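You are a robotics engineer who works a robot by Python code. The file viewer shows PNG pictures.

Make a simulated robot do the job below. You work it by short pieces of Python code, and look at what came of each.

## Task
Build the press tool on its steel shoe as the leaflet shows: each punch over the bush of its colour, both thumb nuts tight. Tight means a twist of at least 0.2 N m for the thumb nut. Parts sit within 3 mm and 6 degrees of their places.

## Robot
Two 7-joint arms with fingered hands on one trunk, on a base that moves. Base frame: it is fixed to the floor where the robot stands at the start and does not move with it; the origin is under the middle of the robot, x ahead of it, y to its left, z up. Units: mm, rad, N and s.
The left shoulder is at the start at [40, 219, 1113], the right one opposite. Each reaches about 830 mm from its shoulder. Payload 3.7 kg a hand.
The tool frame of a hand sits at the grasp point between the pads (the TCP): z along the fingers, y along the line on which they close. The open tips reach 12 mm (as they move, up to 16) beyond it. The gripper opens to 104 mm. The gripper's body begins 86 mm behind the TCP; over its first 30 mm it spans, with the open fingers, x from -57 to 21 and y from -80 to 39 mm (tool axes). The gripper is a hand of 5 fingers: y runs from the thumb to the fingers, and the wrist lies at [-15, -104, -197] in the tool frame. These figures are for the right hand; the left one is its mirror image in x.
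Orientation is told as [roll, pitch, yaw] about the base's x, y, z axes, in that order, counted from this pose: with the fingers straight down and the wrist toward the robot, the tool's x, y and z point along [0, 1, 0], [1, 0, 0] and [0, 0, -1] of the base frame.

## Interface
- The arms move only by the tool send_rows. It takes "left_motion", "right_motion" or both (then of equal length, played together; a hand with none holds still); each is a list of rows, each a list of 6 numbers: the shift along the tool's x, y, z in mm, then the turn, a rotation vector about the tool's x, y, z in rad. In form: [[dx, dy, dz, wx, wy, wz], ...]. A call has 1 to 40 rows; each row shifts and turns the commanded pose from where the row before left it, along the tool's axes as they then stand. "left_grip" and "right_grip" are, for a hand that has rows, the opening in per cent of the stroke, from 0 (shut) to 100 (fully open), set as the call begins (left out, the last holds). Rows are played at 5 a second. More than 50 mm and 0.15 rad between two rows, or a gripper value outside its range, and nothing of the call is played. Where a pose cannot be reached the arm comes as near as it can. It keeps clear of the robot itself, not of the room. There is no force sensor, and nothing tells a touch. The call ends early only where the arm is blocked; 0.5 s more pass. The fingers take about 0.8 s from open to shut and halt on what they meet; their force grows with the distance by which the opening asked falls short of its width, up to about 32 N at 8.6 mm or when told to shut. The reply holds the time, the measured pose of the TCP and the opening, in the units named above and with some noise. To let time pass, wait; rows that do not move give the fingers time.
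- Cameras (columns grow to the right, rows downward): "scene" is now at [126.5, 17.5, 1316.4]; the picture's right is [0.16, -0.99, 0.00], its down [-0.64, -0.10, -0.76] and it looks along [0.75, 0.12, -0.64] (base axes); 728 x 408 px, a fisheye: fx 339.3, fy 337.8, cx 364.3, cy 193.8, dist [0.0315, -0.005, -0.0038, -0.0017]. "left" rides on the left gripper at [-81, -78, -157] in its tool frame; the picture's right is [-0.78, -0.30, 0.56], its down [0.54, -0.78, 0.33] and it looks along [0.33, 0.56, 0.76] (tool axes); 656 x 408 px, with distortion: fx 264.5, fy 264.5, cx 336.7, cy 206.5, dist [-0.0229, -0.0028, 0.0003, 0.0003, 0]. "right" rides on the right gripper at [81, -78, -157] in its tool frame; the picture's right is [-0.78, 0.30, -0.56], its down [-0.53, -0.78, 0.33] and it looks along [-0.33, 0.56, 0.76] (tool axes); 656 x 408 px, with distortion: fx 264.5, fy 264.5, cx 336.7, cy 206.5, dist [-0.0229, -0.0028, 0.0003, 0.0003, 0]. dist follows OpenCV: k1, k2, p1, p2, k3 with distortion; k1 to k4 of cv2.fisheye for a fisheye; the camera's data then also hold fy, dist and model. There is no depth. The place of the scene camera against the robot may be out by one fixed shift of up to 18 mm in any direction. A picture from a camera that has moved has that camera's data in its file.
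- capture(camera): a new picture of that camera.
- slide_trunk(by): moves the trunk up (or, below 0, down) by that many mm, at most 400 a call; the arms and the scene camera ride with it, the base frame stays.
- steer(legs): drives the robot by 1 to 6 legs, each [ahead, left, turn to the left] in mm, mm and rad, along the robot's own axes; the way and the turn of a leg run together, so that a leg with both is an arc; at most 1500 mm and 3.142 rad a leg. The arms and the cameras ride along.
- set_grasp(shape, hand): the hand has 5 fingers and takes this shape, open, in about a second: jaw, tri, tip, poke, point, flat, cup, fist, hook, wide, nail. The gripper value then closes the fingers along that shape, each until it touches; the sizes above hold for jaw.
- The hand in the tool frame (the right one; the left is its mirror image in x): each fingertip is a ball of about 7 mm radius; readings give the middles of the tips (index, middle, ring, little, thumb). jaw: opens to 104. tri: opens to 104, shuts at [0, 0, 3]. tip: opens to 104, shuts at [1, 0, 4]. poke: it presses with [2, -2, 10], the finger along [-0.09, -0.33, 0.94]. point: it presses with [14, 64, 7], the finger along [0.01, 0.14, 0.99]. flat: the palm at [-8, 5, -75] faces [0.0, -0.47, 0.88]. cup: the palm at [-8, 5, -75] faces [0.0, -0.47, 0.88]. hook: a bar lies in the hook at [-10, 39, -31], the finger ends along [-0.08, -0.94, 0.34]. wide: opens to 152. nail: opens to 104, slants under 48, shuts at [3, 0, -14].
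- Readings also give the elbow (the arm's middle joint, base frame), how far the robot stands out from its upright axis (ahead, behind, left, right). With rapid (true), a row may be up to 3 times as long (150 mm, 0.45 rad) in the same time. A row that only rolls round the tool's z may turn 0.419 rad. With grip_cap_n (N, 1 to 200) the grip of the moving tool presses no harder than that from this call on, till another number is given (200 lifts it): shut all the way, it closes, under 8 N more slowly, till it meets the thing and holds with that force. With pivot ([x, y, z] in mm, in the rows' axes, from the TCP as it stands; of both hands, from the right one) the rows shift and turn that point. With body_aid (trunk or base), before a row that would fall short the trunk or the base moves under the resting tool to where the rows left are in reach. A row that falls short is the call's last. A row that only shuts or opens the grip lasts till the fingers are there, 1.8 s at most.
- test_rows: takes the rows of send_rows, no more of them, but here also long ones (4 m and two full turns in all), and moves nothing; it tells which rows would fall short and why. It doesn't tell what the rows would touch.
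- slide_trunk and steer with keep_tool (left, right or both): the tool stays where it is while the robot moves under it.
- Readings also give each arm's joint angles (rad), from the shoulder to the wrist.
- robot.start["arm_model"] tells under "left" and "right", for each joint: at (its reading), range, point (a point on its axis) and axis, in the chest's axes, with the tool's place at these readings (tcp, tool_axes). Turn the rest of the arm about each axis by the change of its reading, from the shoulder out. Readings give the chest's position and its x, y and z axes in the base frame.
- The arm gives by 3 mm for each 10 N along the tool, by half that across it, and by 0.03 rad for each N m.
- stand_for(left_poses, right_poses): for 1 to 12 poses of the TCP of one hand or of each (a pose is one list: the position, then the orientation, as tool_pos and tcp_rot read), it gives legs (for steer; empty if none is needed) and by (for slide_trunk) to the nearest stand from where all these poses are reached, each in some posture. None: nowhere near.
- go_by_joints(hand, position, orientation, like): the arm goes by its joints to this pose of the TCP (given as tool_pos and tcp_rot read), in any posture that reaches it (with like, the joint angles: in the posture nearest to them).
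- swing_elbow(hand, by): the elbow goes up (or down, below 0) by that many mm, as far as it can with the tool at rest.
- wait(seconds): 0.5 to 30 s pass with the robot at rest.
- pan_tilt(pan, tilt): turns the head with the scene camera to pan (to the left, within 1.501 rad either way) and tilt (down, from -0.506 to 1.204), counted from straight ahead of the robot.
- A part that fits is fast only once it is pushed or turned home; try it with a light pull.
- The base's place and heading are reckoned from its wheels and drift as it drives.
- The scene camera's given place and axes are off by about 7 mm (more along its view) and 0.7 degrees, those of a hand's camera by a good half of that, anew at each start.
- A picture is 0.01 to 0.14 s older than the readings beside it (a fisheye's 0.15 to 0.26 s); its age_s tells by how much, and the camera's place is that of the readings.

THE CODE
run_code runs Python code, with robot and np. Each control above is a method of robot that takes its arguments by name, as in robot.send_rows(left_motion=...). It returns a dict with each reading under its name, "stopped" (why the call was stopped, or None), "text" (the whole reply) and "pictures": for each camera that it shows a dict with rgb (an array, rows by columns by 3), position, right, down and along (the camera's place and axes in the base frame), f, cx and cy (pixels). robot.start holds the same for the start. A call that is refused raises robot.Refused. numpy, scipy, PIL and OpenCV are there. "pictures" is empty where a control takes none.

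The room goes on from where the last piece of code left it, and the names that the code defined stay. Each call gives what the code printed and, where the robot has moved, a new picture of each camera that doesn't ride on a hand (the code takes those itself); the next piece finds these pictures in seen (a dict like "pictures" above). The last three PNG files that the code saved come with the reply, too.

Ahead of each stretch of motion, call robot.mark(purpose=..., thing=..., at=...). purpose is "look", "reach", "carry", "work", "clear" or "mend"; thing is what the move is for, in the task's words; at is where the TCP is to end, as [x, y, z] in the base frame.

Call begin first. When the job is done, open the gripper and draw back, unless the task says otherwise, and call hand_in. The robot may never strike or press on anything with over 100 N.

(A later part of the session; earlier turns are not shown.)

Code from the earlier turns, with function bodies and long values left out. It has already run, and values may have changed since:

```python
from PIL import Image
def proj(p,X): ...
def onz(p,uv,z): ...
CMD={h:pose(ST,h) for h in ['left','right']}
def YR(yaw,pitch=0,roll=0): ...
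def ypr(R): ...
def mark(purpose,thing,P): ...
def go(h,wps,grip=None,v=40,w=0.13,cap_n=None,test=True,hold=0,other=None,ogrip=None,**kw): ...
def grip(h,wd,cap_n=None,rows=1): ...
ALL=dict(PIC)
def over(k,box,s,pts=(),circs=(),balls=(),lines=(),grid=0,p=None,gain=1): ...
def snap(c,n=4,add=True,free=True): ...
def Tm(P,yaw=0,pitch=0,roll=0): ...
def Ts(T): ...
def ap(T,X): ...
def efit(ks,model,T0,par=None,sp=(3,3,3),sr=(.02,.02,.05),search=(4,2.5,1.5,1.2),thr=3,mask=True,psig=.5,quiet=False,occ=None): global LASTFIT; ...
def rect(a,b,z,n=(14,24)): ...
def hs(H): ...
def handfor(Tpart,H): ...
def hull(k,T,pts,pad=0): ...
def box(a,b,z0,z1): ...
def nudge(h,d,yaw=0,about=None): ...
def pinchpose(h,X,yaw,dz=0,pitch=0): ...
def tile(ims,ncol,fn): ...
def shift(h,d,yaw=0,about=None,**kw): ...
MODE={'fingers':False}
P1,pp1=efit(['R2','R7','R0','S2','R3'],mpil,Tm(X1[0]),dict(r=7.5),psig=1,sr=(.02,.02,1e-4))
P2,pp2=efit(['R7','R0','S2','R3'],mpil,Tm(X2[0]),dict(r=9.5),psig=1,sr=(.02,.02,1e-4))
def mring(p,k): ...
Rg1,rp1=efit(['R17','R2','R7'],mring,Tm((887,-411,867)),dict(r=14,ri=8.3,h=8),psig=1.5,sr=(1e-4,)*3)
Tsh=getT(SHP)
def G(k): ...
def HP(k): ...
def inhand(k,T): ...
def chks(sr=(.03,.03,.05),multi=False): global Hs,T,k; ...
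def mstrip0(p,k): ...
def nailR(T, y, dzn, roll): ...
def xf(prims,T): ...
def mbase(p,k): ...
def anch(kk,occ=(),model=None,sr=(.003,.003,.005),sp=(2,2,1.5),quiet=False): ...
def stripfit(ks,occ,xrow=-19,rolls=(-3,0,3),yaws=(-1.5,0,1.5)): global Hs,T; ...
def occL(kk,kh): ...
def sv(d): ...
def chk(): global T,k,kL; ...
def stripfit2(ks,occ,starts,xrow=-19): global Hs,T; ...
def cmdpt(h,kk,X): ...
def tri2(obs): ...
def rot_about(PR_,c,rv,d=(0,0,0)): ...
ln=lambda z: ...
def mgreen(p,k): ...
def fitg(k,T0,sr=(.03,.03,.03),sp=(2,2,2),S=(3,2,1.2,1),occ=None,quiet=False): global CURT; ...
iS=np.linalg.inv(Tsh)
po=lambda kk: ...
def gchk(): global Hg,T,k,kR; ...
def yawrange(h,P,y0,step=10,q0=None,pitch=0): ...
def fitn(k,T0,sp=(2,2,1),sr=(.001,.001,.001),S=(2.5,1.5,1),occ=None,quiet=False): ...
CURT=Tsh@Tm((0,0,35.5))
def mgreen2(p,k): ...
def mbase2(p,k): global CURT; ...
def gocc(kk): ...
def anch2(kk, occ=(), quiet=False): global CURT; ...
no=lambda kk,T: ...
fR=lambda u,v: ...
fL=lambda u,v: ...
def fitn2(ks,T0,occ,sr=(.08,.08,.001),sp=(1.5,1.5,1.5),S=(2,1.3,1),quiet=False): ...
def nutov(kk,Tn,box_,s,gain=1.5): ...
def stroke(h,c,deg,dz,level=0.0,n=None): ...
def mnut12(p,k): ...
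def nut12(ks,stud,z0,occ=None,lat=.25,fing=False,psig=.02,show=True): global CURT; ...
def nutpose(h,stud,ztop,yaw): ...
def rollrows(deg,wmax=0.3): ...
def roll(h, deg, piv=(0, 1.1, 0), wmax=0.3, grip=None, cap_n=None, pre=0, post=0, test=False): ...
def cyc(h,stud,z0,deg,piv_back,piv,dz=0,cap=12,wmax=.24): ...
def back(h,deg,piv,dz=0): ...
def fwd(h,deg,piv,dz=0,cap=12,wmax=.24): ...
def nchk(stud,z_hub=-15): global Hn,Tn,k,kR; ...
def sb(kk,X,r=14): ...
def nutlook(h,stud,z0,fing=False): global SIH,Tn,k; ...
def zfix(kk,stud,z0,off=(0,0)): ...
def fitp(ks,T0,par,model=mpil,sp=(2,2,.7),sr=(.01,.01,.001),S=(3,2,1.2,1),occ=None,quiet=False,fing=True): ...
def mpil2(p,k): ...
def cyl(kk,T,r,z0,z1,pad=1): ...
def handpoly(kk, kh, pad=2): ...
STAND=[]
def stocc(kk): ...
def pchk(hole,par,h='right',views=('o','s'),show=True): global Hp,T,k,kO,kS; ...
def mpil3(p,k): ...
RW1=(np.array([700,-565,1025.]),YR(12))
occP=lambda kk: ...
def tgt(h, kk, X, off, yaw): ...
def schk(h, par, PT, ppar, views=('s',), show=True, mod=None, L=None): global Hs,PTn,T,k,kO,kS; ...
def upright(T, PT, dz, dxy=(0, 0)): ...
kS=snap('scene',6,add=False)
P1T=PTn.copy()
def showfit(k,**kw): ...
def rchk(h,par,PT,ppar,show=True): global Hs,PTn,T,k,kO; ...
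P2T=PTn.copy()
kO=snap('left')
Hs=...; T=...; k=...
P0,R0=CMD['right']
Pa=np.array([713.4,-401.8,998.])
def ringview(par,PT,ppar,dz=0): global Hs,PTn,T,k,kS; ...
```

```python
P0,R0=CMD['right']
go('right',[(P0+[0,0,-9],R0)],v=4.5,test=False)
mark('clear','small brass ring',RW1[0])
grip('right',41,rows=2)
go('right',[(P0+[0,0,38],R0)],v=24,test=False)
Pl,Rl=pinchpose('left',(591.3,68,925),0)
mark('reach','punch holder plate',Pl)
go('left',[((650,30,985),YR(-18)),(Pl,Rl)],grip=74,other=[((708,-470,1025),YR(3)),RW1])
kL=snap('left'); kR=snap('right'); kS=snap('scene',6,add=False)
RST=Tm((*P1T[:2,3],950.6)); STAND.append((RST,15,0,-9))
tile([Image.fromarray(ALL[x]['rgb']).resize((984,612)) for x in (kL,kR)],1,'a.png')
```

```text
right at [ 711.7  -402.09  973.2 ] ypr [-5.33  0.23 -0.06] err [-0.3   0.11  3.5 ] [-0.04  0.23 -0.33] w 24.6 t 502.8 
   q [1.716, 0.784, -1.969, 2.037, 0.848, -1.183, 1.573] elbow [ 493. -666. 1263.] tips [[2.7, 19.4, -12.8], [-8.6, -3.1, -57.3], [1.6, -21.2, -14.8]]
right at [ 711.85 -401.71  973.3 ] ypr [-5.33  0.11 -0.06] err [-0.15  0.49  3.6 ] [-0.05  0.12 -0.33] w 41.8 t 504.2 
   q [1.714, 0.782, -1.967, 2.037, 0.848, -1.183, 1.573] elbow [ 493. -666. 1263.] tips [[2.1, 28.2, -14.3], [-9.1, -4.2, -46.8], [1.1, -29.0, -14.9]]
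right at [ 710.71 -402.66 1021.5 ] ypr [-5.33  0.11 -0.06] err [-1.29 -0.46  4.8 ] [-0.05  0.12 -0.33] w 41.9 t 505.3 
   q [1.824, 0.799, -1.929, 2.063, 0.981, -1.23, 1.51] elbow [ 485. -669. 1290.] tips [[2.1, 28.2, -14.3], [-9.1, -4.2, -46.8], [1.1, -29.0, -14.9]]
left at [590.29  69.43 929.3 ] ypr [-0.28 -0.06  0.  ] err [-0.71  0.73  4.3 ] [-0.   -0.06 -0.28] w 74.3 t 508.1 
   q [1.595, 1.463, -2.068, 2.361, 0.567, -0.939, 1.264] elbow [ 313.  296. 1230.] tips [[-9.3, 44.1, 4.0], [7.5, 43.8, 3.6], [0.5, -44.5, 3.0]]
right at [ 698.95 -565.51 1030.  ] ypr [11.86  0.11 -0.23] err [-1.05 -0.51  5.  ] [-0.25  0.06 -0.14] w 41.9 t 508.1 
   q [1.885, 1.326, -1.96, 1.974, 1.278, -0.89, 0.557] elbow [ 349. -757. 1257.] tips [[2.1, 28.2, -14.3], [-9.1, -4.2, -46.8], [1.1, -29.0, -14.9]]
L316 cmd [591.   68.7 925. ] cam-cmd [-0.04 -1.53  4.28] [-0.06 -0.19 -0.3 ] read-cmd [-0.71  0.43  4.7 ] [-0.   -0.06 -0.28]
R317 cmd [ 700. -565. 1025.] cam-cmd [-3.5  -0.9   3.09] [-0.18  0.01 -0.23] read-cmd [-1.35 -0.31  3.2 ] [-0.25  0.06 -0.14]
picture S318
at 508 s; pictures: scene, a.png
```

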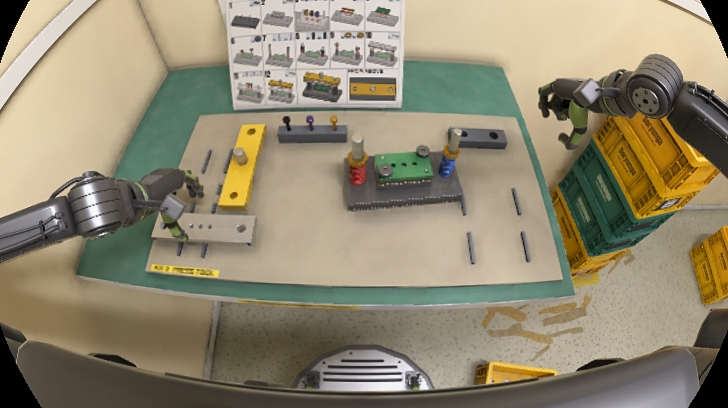

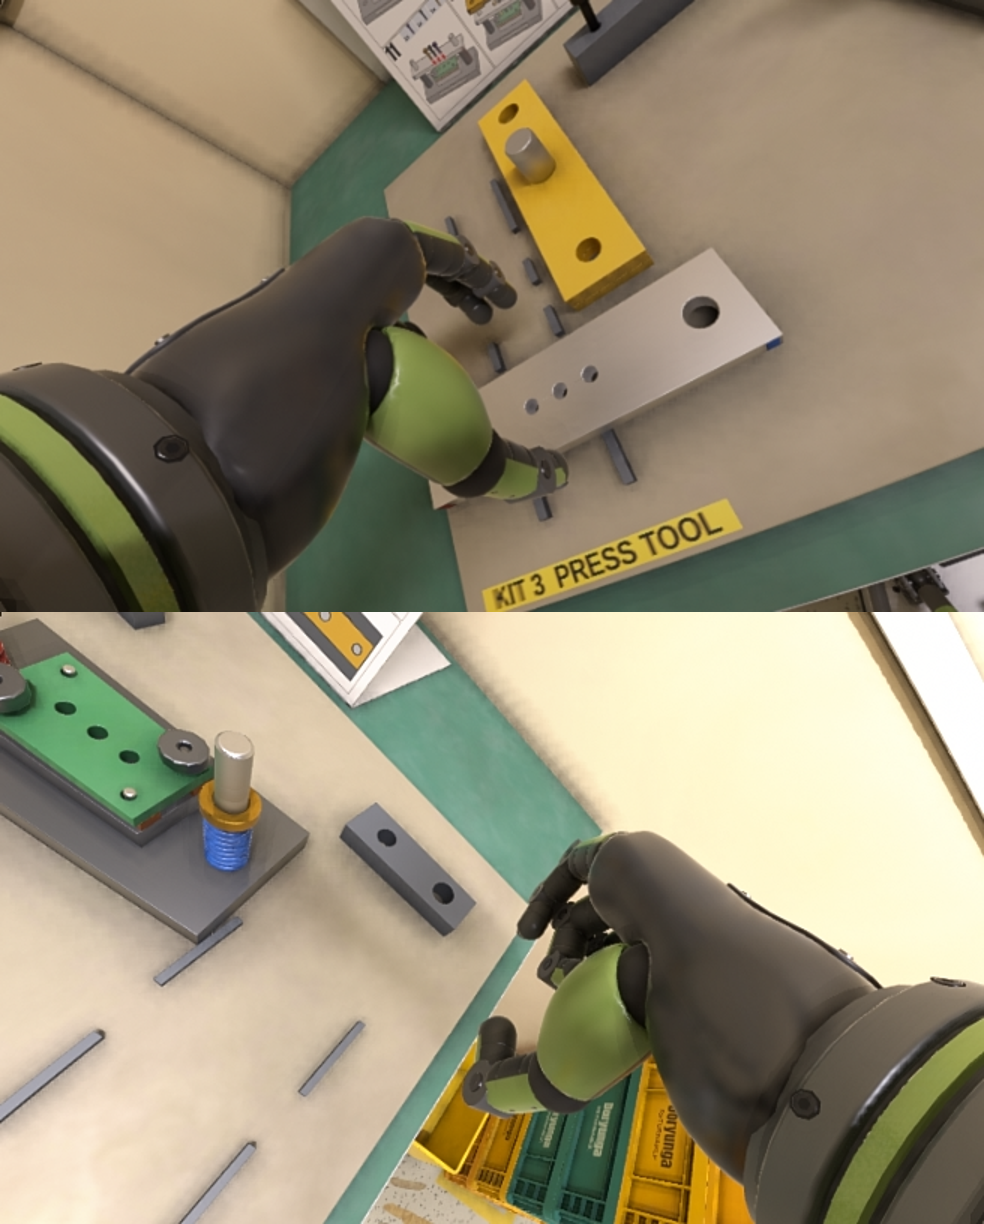

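```python
hop={'a':26.,'b':102.5,'h':12.,'r1':8.25,'r2':10.25,'r3':4.3}
def mhold(p,k):
    cp=ap(np.linalg.inv(CURT),G(k)['position']); sx=np.sign(cp[0]); sy=np.sign(cp[1]); a,b,h=p['a'],p['b'],p['h']
    m=[('c',(0,y,0),p['r3']) for y in (-20,0,20)]+[('c',(0,-85,0),p['r1']),('c',(0,85,0),p['r2'])]+rect(a,b,0,n=(14,50))
    if abs(cp[0])>a+25: m+=[('l',(sx*a,-b,-h),(sx*a,b,-h),50)]
    if abs(cp[1])>b+25: m+=[('l',(-a,sy*b,-h),(a,sy*b,-h),14)]
    return m
CURT=Tm((591.3,69,879.5),-.8); MODE['fingers']=True
HT,hp2=efit([kL],mhold,CURT,hop,sp=(3,3,.7),sr=(.003,.003,.03),search=(6,4,2.5,1.5,1),psig=1.5); MODE['fingers']=False
tile([showfit(kL,size=1400,gain=1.2,pad=30)],1,'a.png')
print(hs(inhand(kL,HT)))
for uv in [(555,320),(497,357),(618,455),(543,505)]: print(np.array(onz(G(kL),[(uv[0]/1.5,uv[1]/1.5)],867)).ravel())
```

```text
fit ['L316'] [591.13  68.55 878.17] ypr [-0.64 -0.    0.2 ] {'a': 27.8, 'b': 107.63, 'h': 0.49, 'r1': 8.44, 'r2': 10.25, 'r3': 4.54} sd [0.1  0.08 0.24] [0.11 0.17 0.05] n [236] rms 0.15
[  0.3    0.12 -49.31] ypr [-0.47  0.06  0.21]
[638.07  56.67 867.  ]
[638.54 105.33 867.  ]
[548.77  56.65 867.  ]
[542.12 108.19 867.  ]
at 508 s; pictures: a.png
```

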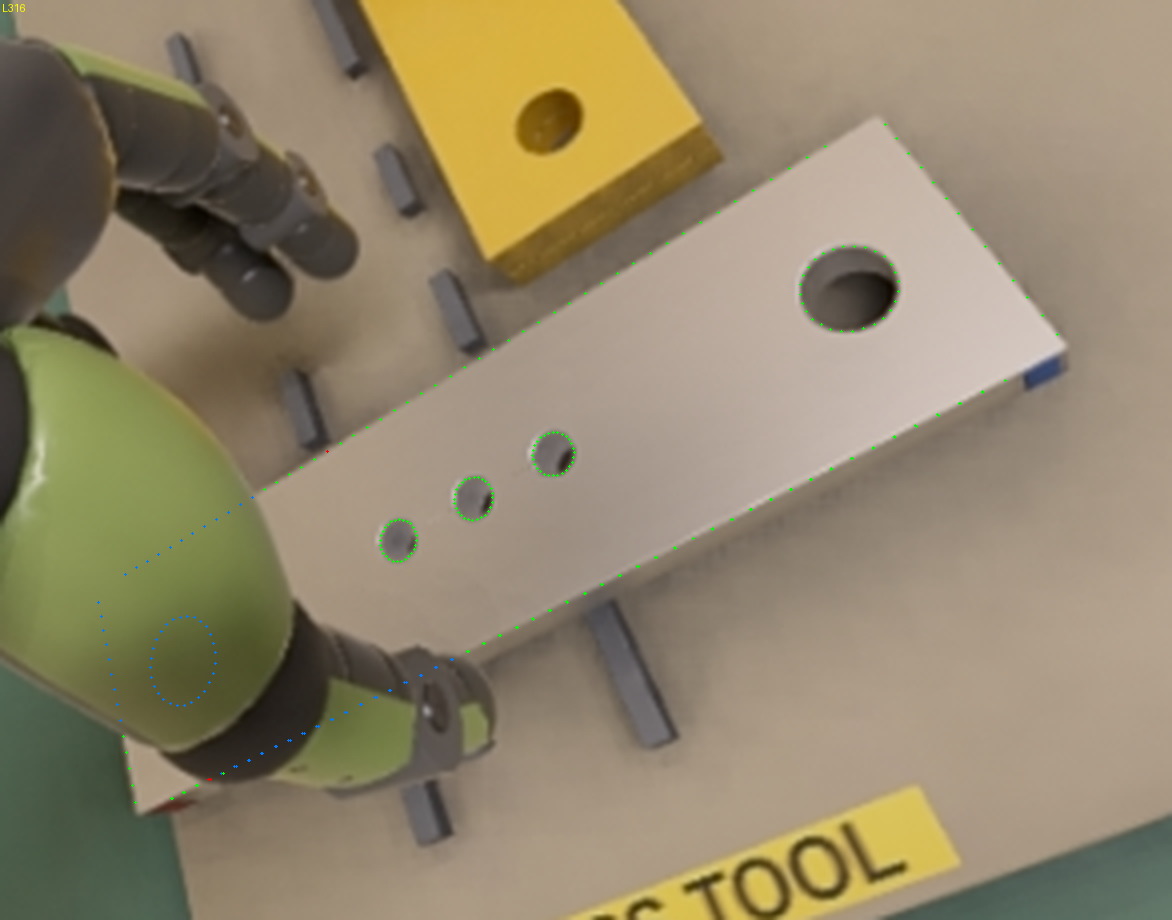

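```python
ims=[]
kk='S313'
X=ap(HT,(-27.8,-60,-8))
L=lambda z:(ap(HT,(-27.8,-107.6,z)),ap(HT,(-27.8,-60,z)))
ims.append(over(kk,(140,195,270,270),9,gain=1.2,lines=[L(0),L(-19)]))
ims.append(over(kL,sb(kL,ap(HT,(-20,-90,-5)),40),9,gain=1.3,lines=[L(0),L(-12),L(-19)]))
tile(ims,2,'a.png')
c=[x for x in ALL if x[0]=='L' and 'cmd' in ALL[x]]
out=[]
for x in c:
    p=G(x); u=proj(p,ap(HT,(0,-60,-8)))[0]; v=ap(HT,(0,-60,-8))-p['position']
    if v@p['along']>0 and 30<u[0]<620 and 30<u[1]<380: out.append((x,p['position'].round(),u.round()))
print(out[:40])
```

```text
[('L26', array([ 445.,   48., 1061.]), array([316., 307.])), ('L28', array([ 444.,   52., 1032.]), array([291., 300.])), ('L29', array([ 443.,   51., 1031.]), array([290., 301.])), ('L53', array([ 720.,  110., 1019.]), array([206., 228.])), ('L56', array([ 720.,  109., 1019.]), array([184., 231.])), ('L136', array([ 422.,  -48., 1045.]), array([274., 340.])), ('L138', array([ 418.,  -50., 1028.]), array([260., 341.])), ('L139', array([ 418.,  -50., 1027.]), array([258., 342.])), ('L157', array([ 423.,  142., 1045.]), array([294., 182.])), ('L192', array([ 422.,  142., 1046.]), array([294., 183.])), ('L194', array([ 417.,  146., 1028.]), array([279., 175.])), ('L195', array([ 634., -379., 1105.]), array([199., 359.])), ('L197', array([ 636., -379., 1106.]), array([200., 359.])), ('L200', array([ 627., -380., 1093.]), array([190., 363.])), ('L205', array([ 632., -378., 1094.]), array([193., 358.])), ('L208', array([ 633., -378., 1090.]), array([190., 358.])), ('L209', array([ 633., -379., 1089.]), array([190., 357.])), ('L210', array([ 632., -377., 1089.]), array([189., 358.])), ('L211', array([ 633., -376., 1090.]), array([189., 358.])), ('L212', array([ 633., -377., 1088.]), array([189., 359.])), ('L213', array([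 633., -379., 1088.]), array([189., 358.])), ('L214', array([ 633., -379., 1087.]), array([189., 359.])), ('L218', array([ 633., -378., 1088.]), array([189., 359.])), ('L219', array([ 631., -377., 1087.]), array([187., 358.])), ('L228', array([ 619.,  -26., 1158.]), array([558., 377.])), ('L232', array([ 619.,  -27., 1157.]), array([560., 379.])), ('L234', array([ 618.,  -24., 1160.]), array([557., 375.])), ('L237', array([ 618.,  -25., 1160.]), array([557., 376.])), ('L240', array([ 619.,  -25., 1160.]), array([558., 376.])), ('L243', array([ 619.,  -25., 1160.]), array([559., 376.])), ('L246', array([ 619.,  -25., 1160.]), array([559., 376.])), ('L249', array([ 619.,  -26., 1160.]), array([558., 378.])), ('L258', array([ 619.,  -25., 1160.]), array([558., 377.])), ('L287', array([ 618.,  -24., 1159.]), array([558., 377.])), ('L295', array([ 618.,  -24., 1159.]), array([558., 377.])), ('L298', array([ 618.,  -24., 1159.]), array([558., 377.])), ('L301', array([ 618.,  -24., 1159.]), array([558., 377.])), ('L316', array([ 511.,   -8., 1082.]), array([439., 227.]))]
at 508 s; pictures: a.png
```

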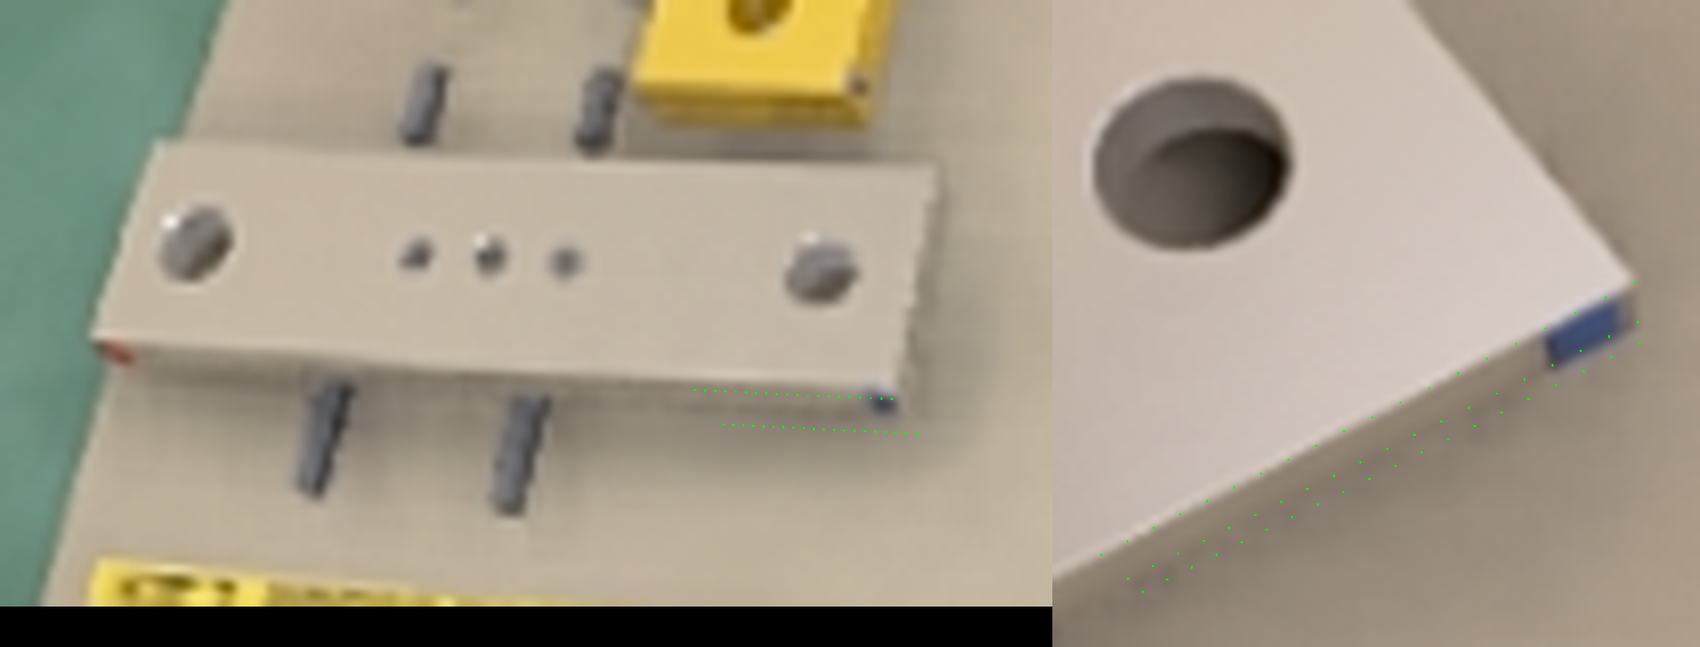

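```python
ims=[]
for kk in ('L138','L194'):
    u=np.r_[proj(G(kk),ap(HT,box(45,110,0,-19)))]; bx=(max(0,u[:,0].min()),max(0,u[:,1].min()),min(656,u[:,0].max()),min(408,u[:,1].max()))
    ims.append(over(kk,bx,4,gain=1.3,lines=[(ap(HT,(-27.8,-107.6,z)),ap(HT,(-27.8,107.6,z))) for z in (0,-12)]))
tile(ims,2,'a.png')
```

```text
at 508 s; pictures: a.png
```

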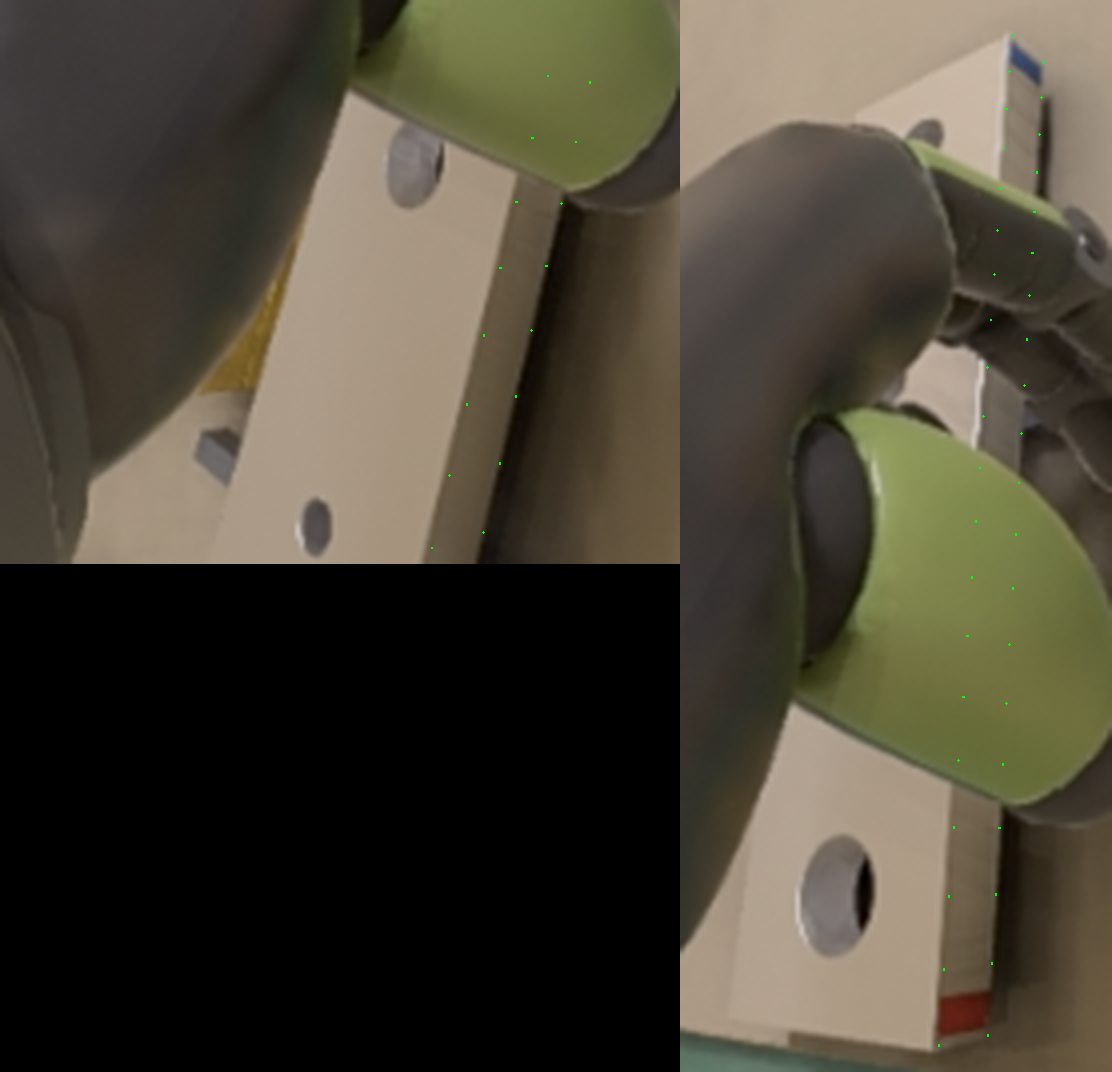

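```python
hop=dict(hp2); hop['h']=12.
def fith(ks,T0,sr=(.03,.03,.03),sp=(2,2,2),S=(3,2,1.2,1),occ=None,quiet=False,model=None,par=None):
    global CURT
    CURT=T0; MODE['fingers']=True
    T,_=efit(ks,model or mhold,T0,par or hop,psig=.02,sp=sp,sr=sr,search=S,occ=occ,quiet=quiet); MODE['fingers']=False; return T
HT=fith([kL],HT,sr=(.002,.002,.02),sp=(2,2,.5))
Pg,Rg=tgt('left',kL,HT[:3,3],(1.0,.3,1.4),-.5); print(Pg)
mark('reach','punch holder plate',Pg)
go('left',[(Pg+[0,0,16],Rg),(Pg,Rg)],v=16)
k=snap('left'); T=fith([k],HT,sr=(.002,.002,.02),sp=(2,2,1)); Hh=inhand(k,T); print(hs(Hh))
tile([showfit(k,size=1200,gain=1.2,pad=40)],1,'a.png')
```

```text
fit ['L316'] [591.09  68.54 878.18] ypr [-0.61 -0.02  0.24] {'a': 27.81, 'b': 107.63, 'h': 12.0, 'r1': 8.44, 'r2': 10.25, 'r3': 4.53} sd [0.06 0.05 0.14] [0.09 0.1  0.05] n [233] rms 0.15
[590.31  68.5  874.3 ]
left at [590.21  67.63 877.1 ] ypr [-0.69 -0.06  0.  ] err [-0.1  -0.88  2.8 ] [-0.   -0.06 -0.19] w 74.0 t 509.5 
   q [1.443, 1.379, -2.107, 2.271, 0.354, -0.862, 1.428] elbow [ 335.  293. 1216.] tips [[-9.0, 43.4, 3.7], [7.5, 43.8, 3.6], [0.5, -44.5, 3.0]]
L319 cmd [590.31  68.5  874.3 ] cam-cmd [-0.33 -3.63  2.52] [-0.05  0.08 -0.11] read-cmd [-0.1  -1.18  3.2 ] [-0.   -0.06 -0.19]
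fit ['L319'] [590.93  68.3  878.5 ] ypr [-0.71 -0.01  0.2 ] {'a': 27.81, 'b': 107.63, 'h': 12.0, 'r1': 8.44, 'r2': 10.25, 'r3': 4.54} sd [0.06 0.05 0.1 ] [0.07 0.1  0.04] n [227] rms 0.21
[0.72 1.06 2.61] ypr [-0.12 -0.01  0.21]
at 509 s; pictures: scene, a.png
```

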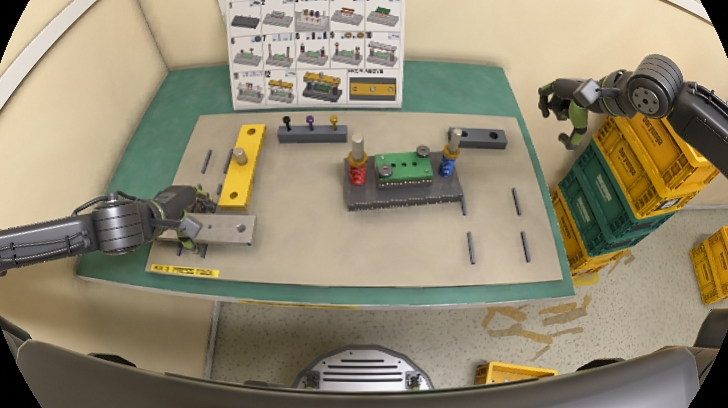

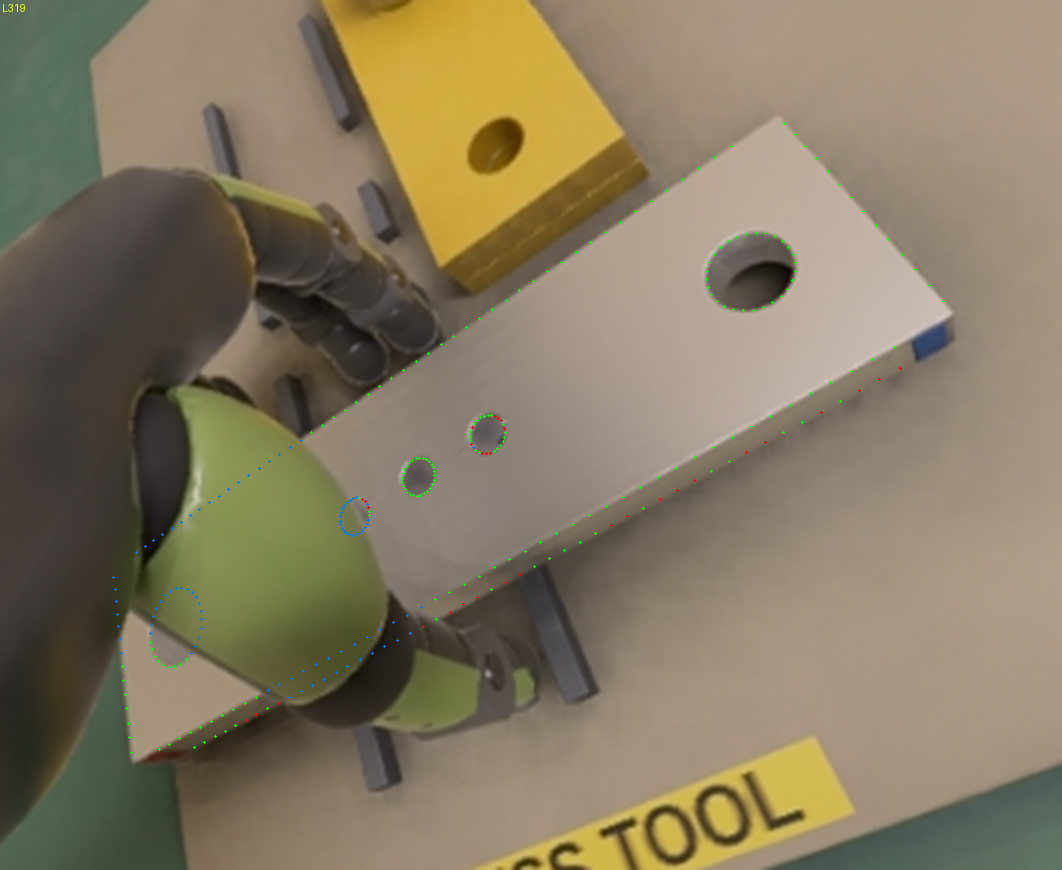

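```python
go('left',[nudge('left',(0,.6,0))],grip=0,cap_n=24,hold=5,test=False)
k=snap('left'); T=fith([k],T); Hh=inhand(k,T); print(hs(Hh))
mark('carry','punch holder plate',(705,-314,1030))
go('left',[nudge('left',(0,0,18))],v=6,test=False)
k=snap('left'); T=fith([k],HP(k)@Hh,S=(6,4,2,1.2,1),sr=(.05,.05,.03)); Hh=inhand(k,T); print(hs(Hh))
tile([showfit(k,size=1000,gain=1.2,pad=40)],1,'a.png')
```

```text
left at [588.97  68.56 876.3 ] ypr [-0.69  0.23 -0.  ] err [-1.34 -0.54  2.  ] [ 0.    0.23 -0.19] w 47.1 t 511.6 
   q [1.443, 1.382, -2.107, 2.269, 0.36, -0.86, 1.422] elbow [ 332.  294. 1217.] tips [[-9.4, 32.2, 3.7], [9.2, 33.3, 4.7], [0.5, -32.0, 2.8]]
L320 cmd [590.31  69.1  874.3 ] cam-cmd [-0.98 -2.34  2.51] [ 0.03  0.17 -0.12] read-cmd [-1.34 -0.84  2.4 ] [ 0.    0.23 -0.19]
fit ['L320'] [590.19  68.77 878.73] ypr [-0.33 -0.09  0.26] {'a': 27.81, 'b': 107.63, 'h': 12.0, 'r1': 8.44, 'r2': 10.25, 'r3': 4.54} sd [0.06 0.05 0.1 ] [0.09 0.21 0.05] n [208] rms 0.20
[0.52 0.51 3.09] ypr [ 0.25 -0.2   0.26]
left at [589.72  69.34 895.6 ] ypr [-0.63  0.11 -0.11] err [-0.59  0.23  3.3 ] [-0.11  0.12 -0.13] w 45.8 t 512.8 
   q [1.482, 1.417, -2.082, 2.306, 0.431, -0.885, 1.36] elbow [ 324.  293. 1222.] tips [[-9.4, 32.2, 3.7], [7.7, 32.7, 3.3], [0.5, -32.0, 2.8]]
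L321 cmd [590.31  69.1  892.3 ] cam-cmd [0.25 0.3  2.88] [-0.02  0.07 -0.08] read-cmd [-0.59 -0.07  3.7 ] [-0.11  0.12 -0.13]
fit ['L321'] [590.93  69.86 896.81] ypr [-1.22 -0.26 -0.32] {'a': 27.81, 'b': 107.62, 'h': 12.0, 'r1': 8.44, 'r2': 10.25, 'r3': 4.54} sd [0.06 0.05 0.11] [0.09 0.23 0.05] n [210] rms 0.22
[0.73 0.71 2.68] ypr [-0.66 -0.31 -0.28]
at 513 s; pictures: scene, a.png
```

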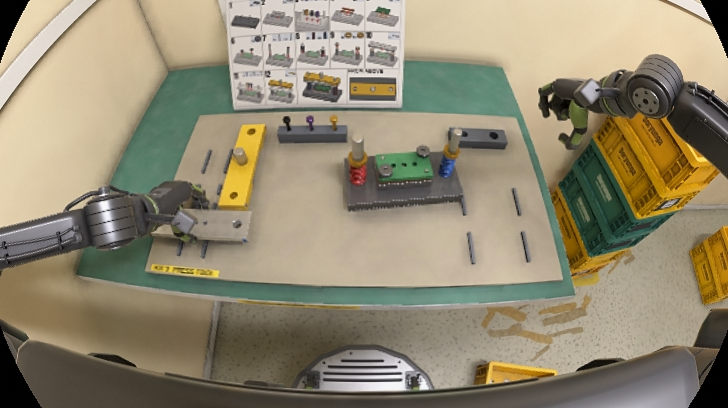

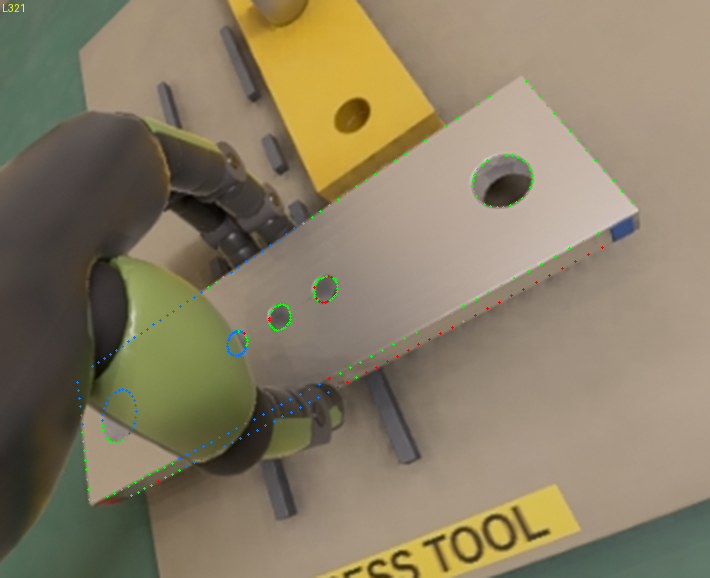

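```python
def mtop(p,k): return [('y',(0,0),p['r'],-42,-4,24),('c',(0,0,-1.1),p['r'],'far'),('c',(0,0,0),p['r']-1.1)]
for kk in ('R317','S318','L305'): anch2(kk,stocc(kk),quiet=False)
ims=[]
for nm,PT,pp,ks in (('thin',P1T,pp1,['R317','S318']),('thick',P2T,pp2,['L305','S318'])):
    Tn=fitp(ks,PT,pp,model=mtop,sp=(2,2,.5),sr=(.01,.01,.001),S=(3,2,1.2,1),fing=False,quiet=True); print(nm,Ts(iS@Tn),'old',Ts(iS@PT))
    ims+=[showfit(kk,size=400,gain=1.1) for kk in ks]
    if nm=='thin': P1n=Tn
    else: P2n=Tn
tile(ims,4,'a.png')
```

```text
fit ['R317'] [ 703.4  -312.73  883.63] ypr [ 5.82 -0.12 -0.22] {} sd [0.15 0.24 0.31] [0.09 0.12 0.08] n [213] rms 0.19
fit ['S318'] [ 703.62 -312.46  882.93] ypr [ 5.68  0.05 -0.11] {} sd [0.63 0.2  0.82] [0.15 0.16 0.17] n [199] rms 0.28
fit ['L305'] [ 705.37 -315.87  880.4 ] ypr [ 5.64 -0.27  0.22] {} sd [0.15 0.42 0.35] [0.14 0.14 0.11] n [122] rms 0.25
thin [  0.22 -86.93 118.79] ypr [-5.72  0.47  0.28] old [  0.09 -86.47 119.05] ypr [-5.72  0.05 -0.09]
thick [ -0.09  82.79 118.75] ypr [-5.72  0.35  1.  ] old [  0.18  83.69 119.03] ypr [-5.72  0.59  1.39]
at 513 s; pictures: a.png
```

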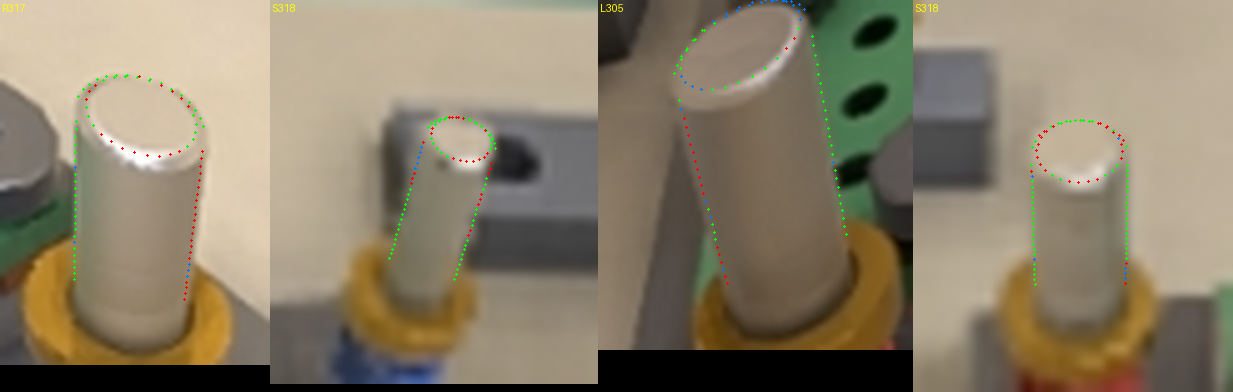

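```python
P1T=Tsh@Tm((.15,-86.8,118.9),0,.3,.3); P2T=Tsh@Tm((0,83.2,118.9),0,.3,.8)
STAND[0]=(P2T,11,0,-119); STAND[1]=(P1T,9,0,-119)
HG=Tsh@Tm((.1,-1.8,118.9+12))
Pa,Ra=handfor(HG@Tm((0,0,10)),Hh); Pa=Pa+[1.5,1.5,-3]; print(Pa,ypr(Ra))
P0,R0=CMD['left']
mark('carry','punch holder plate',Pa)
go('left',[(P0+[2,-3,50],R0),((615,20,1010),YR(1)),((660,-120,1038),YR(3)),((695,-270,1030),Ra),(Pa,Ra)],v=30)
def hocc(kk,T,a=28,b=108,h=12): return hull(kk,T,box(a+1,b+1,1,-h-1),1)
def hchk(views=('o','s'),show=True,fit=None,dims=(28,108,12),extra=lambda kk,T:[]):
    global k,kO,kS,T,Hh
    fit=fit or fith; h=dims[2]
    k=snap('left'); T=HP(k)@Hh; T=fit([k],T,S=(5,3,1.5,1),quiet=True); Hh=inhand(k,T)
    anch2(k,[hocc(k,T,*dims)]+extra(k,T)+stocc(k)); T=HP(k)@Hh; ks=[k]; occ={k:extra(k,T)}
    print('own view   ',Ts(iS@T),'| in hand',hs(Hh))
    for v,c in (('o','right'),('s','scene')):
        if v in views:
            kk=snap(c,6 if c=='scene' else 4,add=False); anch2(kk,[hocc(kk,T,*dims)]+extra(kk,T)+stocc(kk)+handpoly(kk,k),quiet=True); ks.append(kk); occ[kk]=handpoly(kk,k)+extra(kk,T)
            if v=='o': kO=kk
            else: kS=kk
    T=fit(ks,T,sp=(1.5,1.5,1.5),S=(4,2.5,1.5,1),occ=occ,quiet=True); Tr=iS@T
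    print('all views  ',Ts(Tr))
    for y,PT in ((85,P2T),(-85,P1T)): print('hole bottom - pillar top',ap(Tr,(0,y,-h))-(iS@PT)[:3,3])
    ex=[(P1T[:3,3],7.65),(P2T[:3,3],9.8)]
    if show: tile([showfit(kk,size=sz,gain=1.2,pad=25,extra=ex) for kk,sz in zip(ks,(900,800,800))],2,'a.png')
hchk()
```

```text
[ 705.91 -314.96 1018.67] [6.39 0.31 0.29]
left at [ 703.27 -316.17 1020.  ] ypr [6.19 0.11 0.34] err [-2.64 -1.21  1.33] [ 0.08 -0.18 -0.2 ] w 45.3 t 517.0 
   q [1.702, 0.037, -1.763, 1.625, 1.051, -1.482, 1.765] elbow [ 575.  -25. 1274.] tips [[-9.4, 32.2, 3.7], [7.7, 32.7, 3.3], [-0.9, -31.7, 2.8]]
L322 cmd [ 705.91 -314.96 1018.67] cam-cmd [-1.37 -2.97  1.44] [ 0.   -0.09 -0.08] read-cmd [-2.64 -1.51  1.73] [ 0.08 -0.18 -0.2 ]
fit ['L322'] [ 703.62 -314.11  883.67] ypr [ 6.33 -0.01 -0.28] {} sd [0.11 0.13 0.38] [0.12 0.15 0.09] n [131] rms 0.24
own view    [  1.78  -2.57 138.41] ypr [0.09 0.11 0.29] | in hand [0.84 0.28 2.54] ypr [ 0.11 -0.12 -0.29]
R323 cmd [ 700. -565. 1025.] cam-cmd [-1.65 -2.22  2.05] [-0.11  0.1  -0.18] read-cmd [-1.5  -1.22  2.1 ] [-0.12  0.03 -0.2 ]
picture S324
all views   [  1.7   -2.5  138.47] ypr [ 0.07 -0.01  0.09]
hole bottom - pillar top [ 1.6  -0.68  7.71]
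hole bottom - pillar top [ 1.66 -0.68  7.43]
at 517 s; pictures: scene, a.png
```

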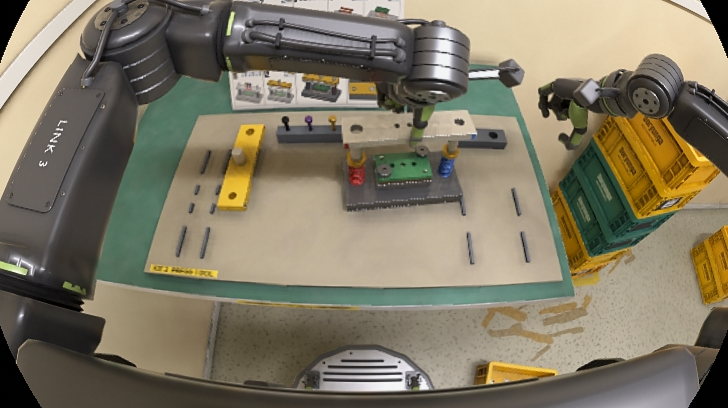

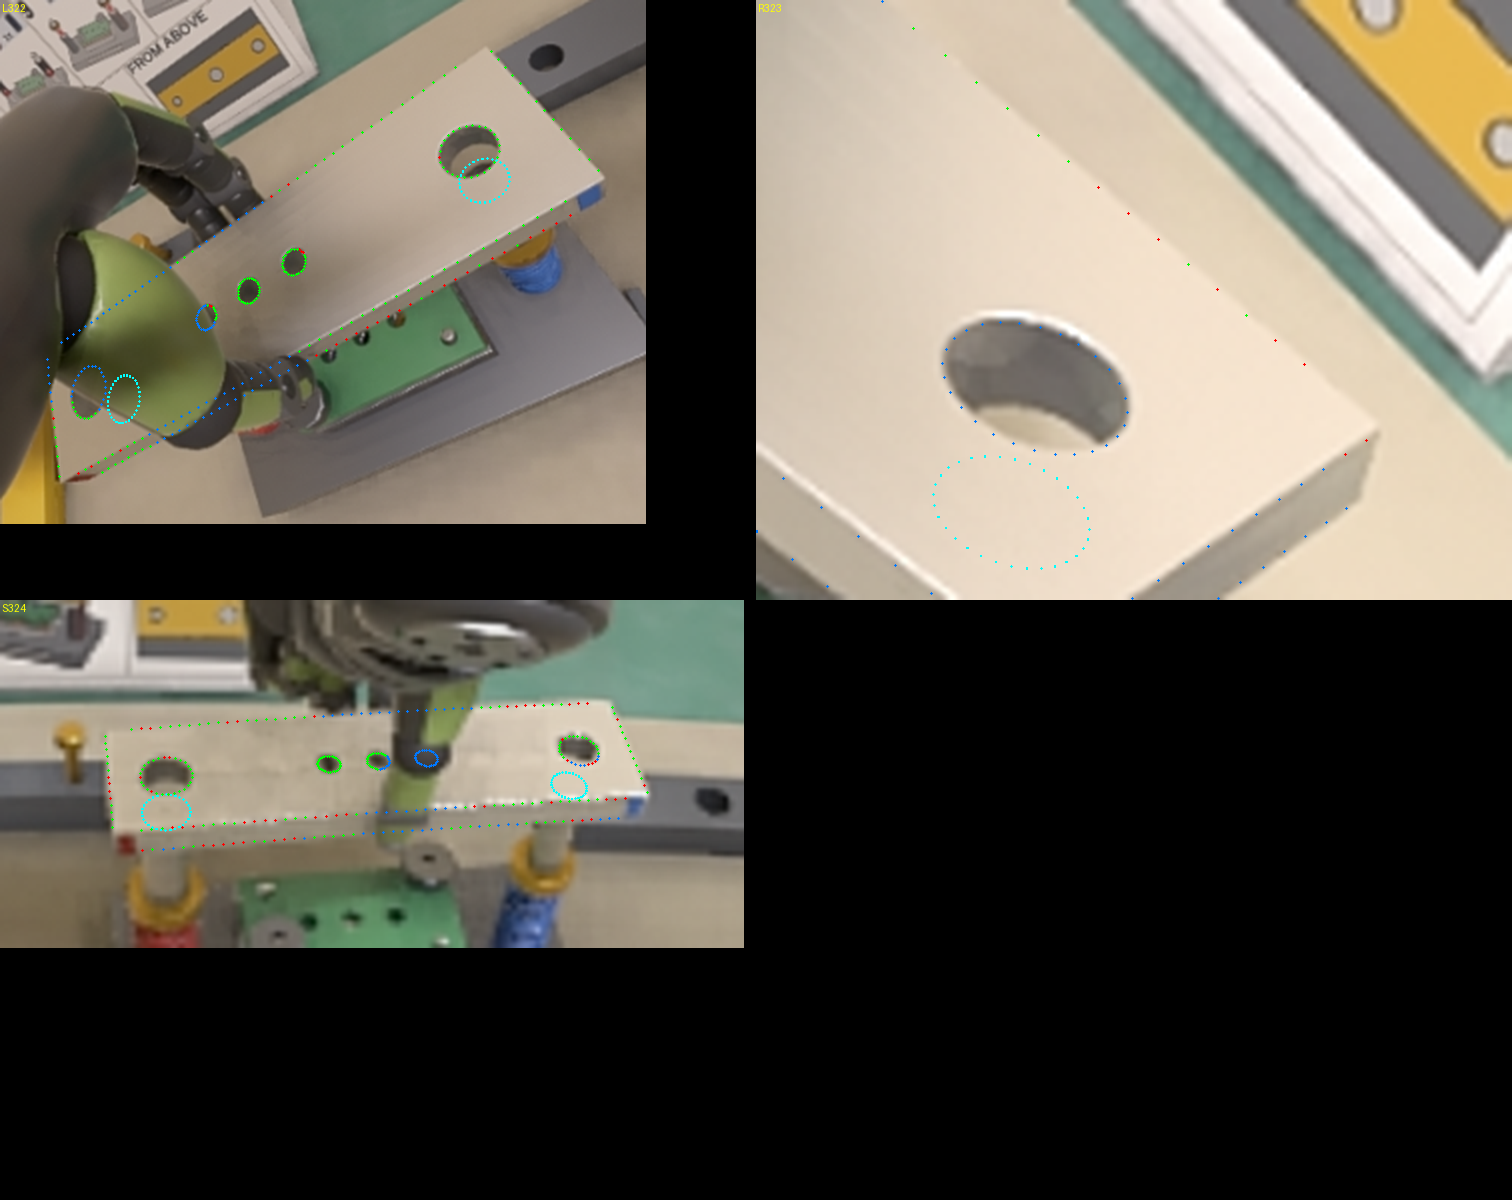

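```python
shift('left',sv((-1.6,.6,-5.8)),v=4)
hchk()
tile([over(k,sb(k,P1T[:3,3],30),10,gain=1.3),over(kS,sb(kS,P2T[:3,3],16),18,gain=1.1)],2,'b.png')
```

```text
left at [ 702.79 -314.15 1014.2 ] ypr [6.19 0.11 0.34] err [-1.46  0.38  1.33] [ 0.08 -0.18 -0.2 ] w 45.3 t 518.5 
   q [1.691, 0.042, -1.77, 1.635, 1.037, -1.478, 1.775] elbow [ 574.  -22. 1268.] tips [[-9.4, 32.2, 3.7], [7.7, 32.7, 3.3], [-0.9, -31.7, 2.8]]
   wanted [-1.65  0.44 -5.8 ] read [-0.48  2.03 -5.8 ]
L325 cmd [ 704.26 -314.53 1012.87] cam-cmd [-1.29 -2.22  2.62] [-0.   -0.17 -0.17] read-cmd [-1.46  0.08  1.73] [ 0.08 -0.18 -0.2 ]
fit ['L325'] [ 703.71 -314.19  883.88] ypr [ 6.32 -0.01 -0.17] {} sd [0.12 0.13 0.37] [0.12 0.15 0.09] n [114] rms 0.28
own view    [  0.58  -0.95 132.71] ypr [0.07 0.11 0.09] | in hand [0.85 0.3  2.55] ypr [ 0.11 -0.1  -0.38]
R326 cmd [ 700. -565. 1025.] cam-cmd [-3.   -2.27  1.75] [-0.04  0.12 -0.24] read-cmd [-2.39 -1.83  1.7 ] [-0.09  0.16 -0.2 ]
picture S327
all views   [  0.57  -0.89 132.65] ypr [ 0.11 -0.07  0.01]
hole bottom - pillar top [0.42 0.91 1.76]
hole bottom - pillar top [0.59 0.91 1.73]
at 519 s; pictures: scene, a.png, b.png
```

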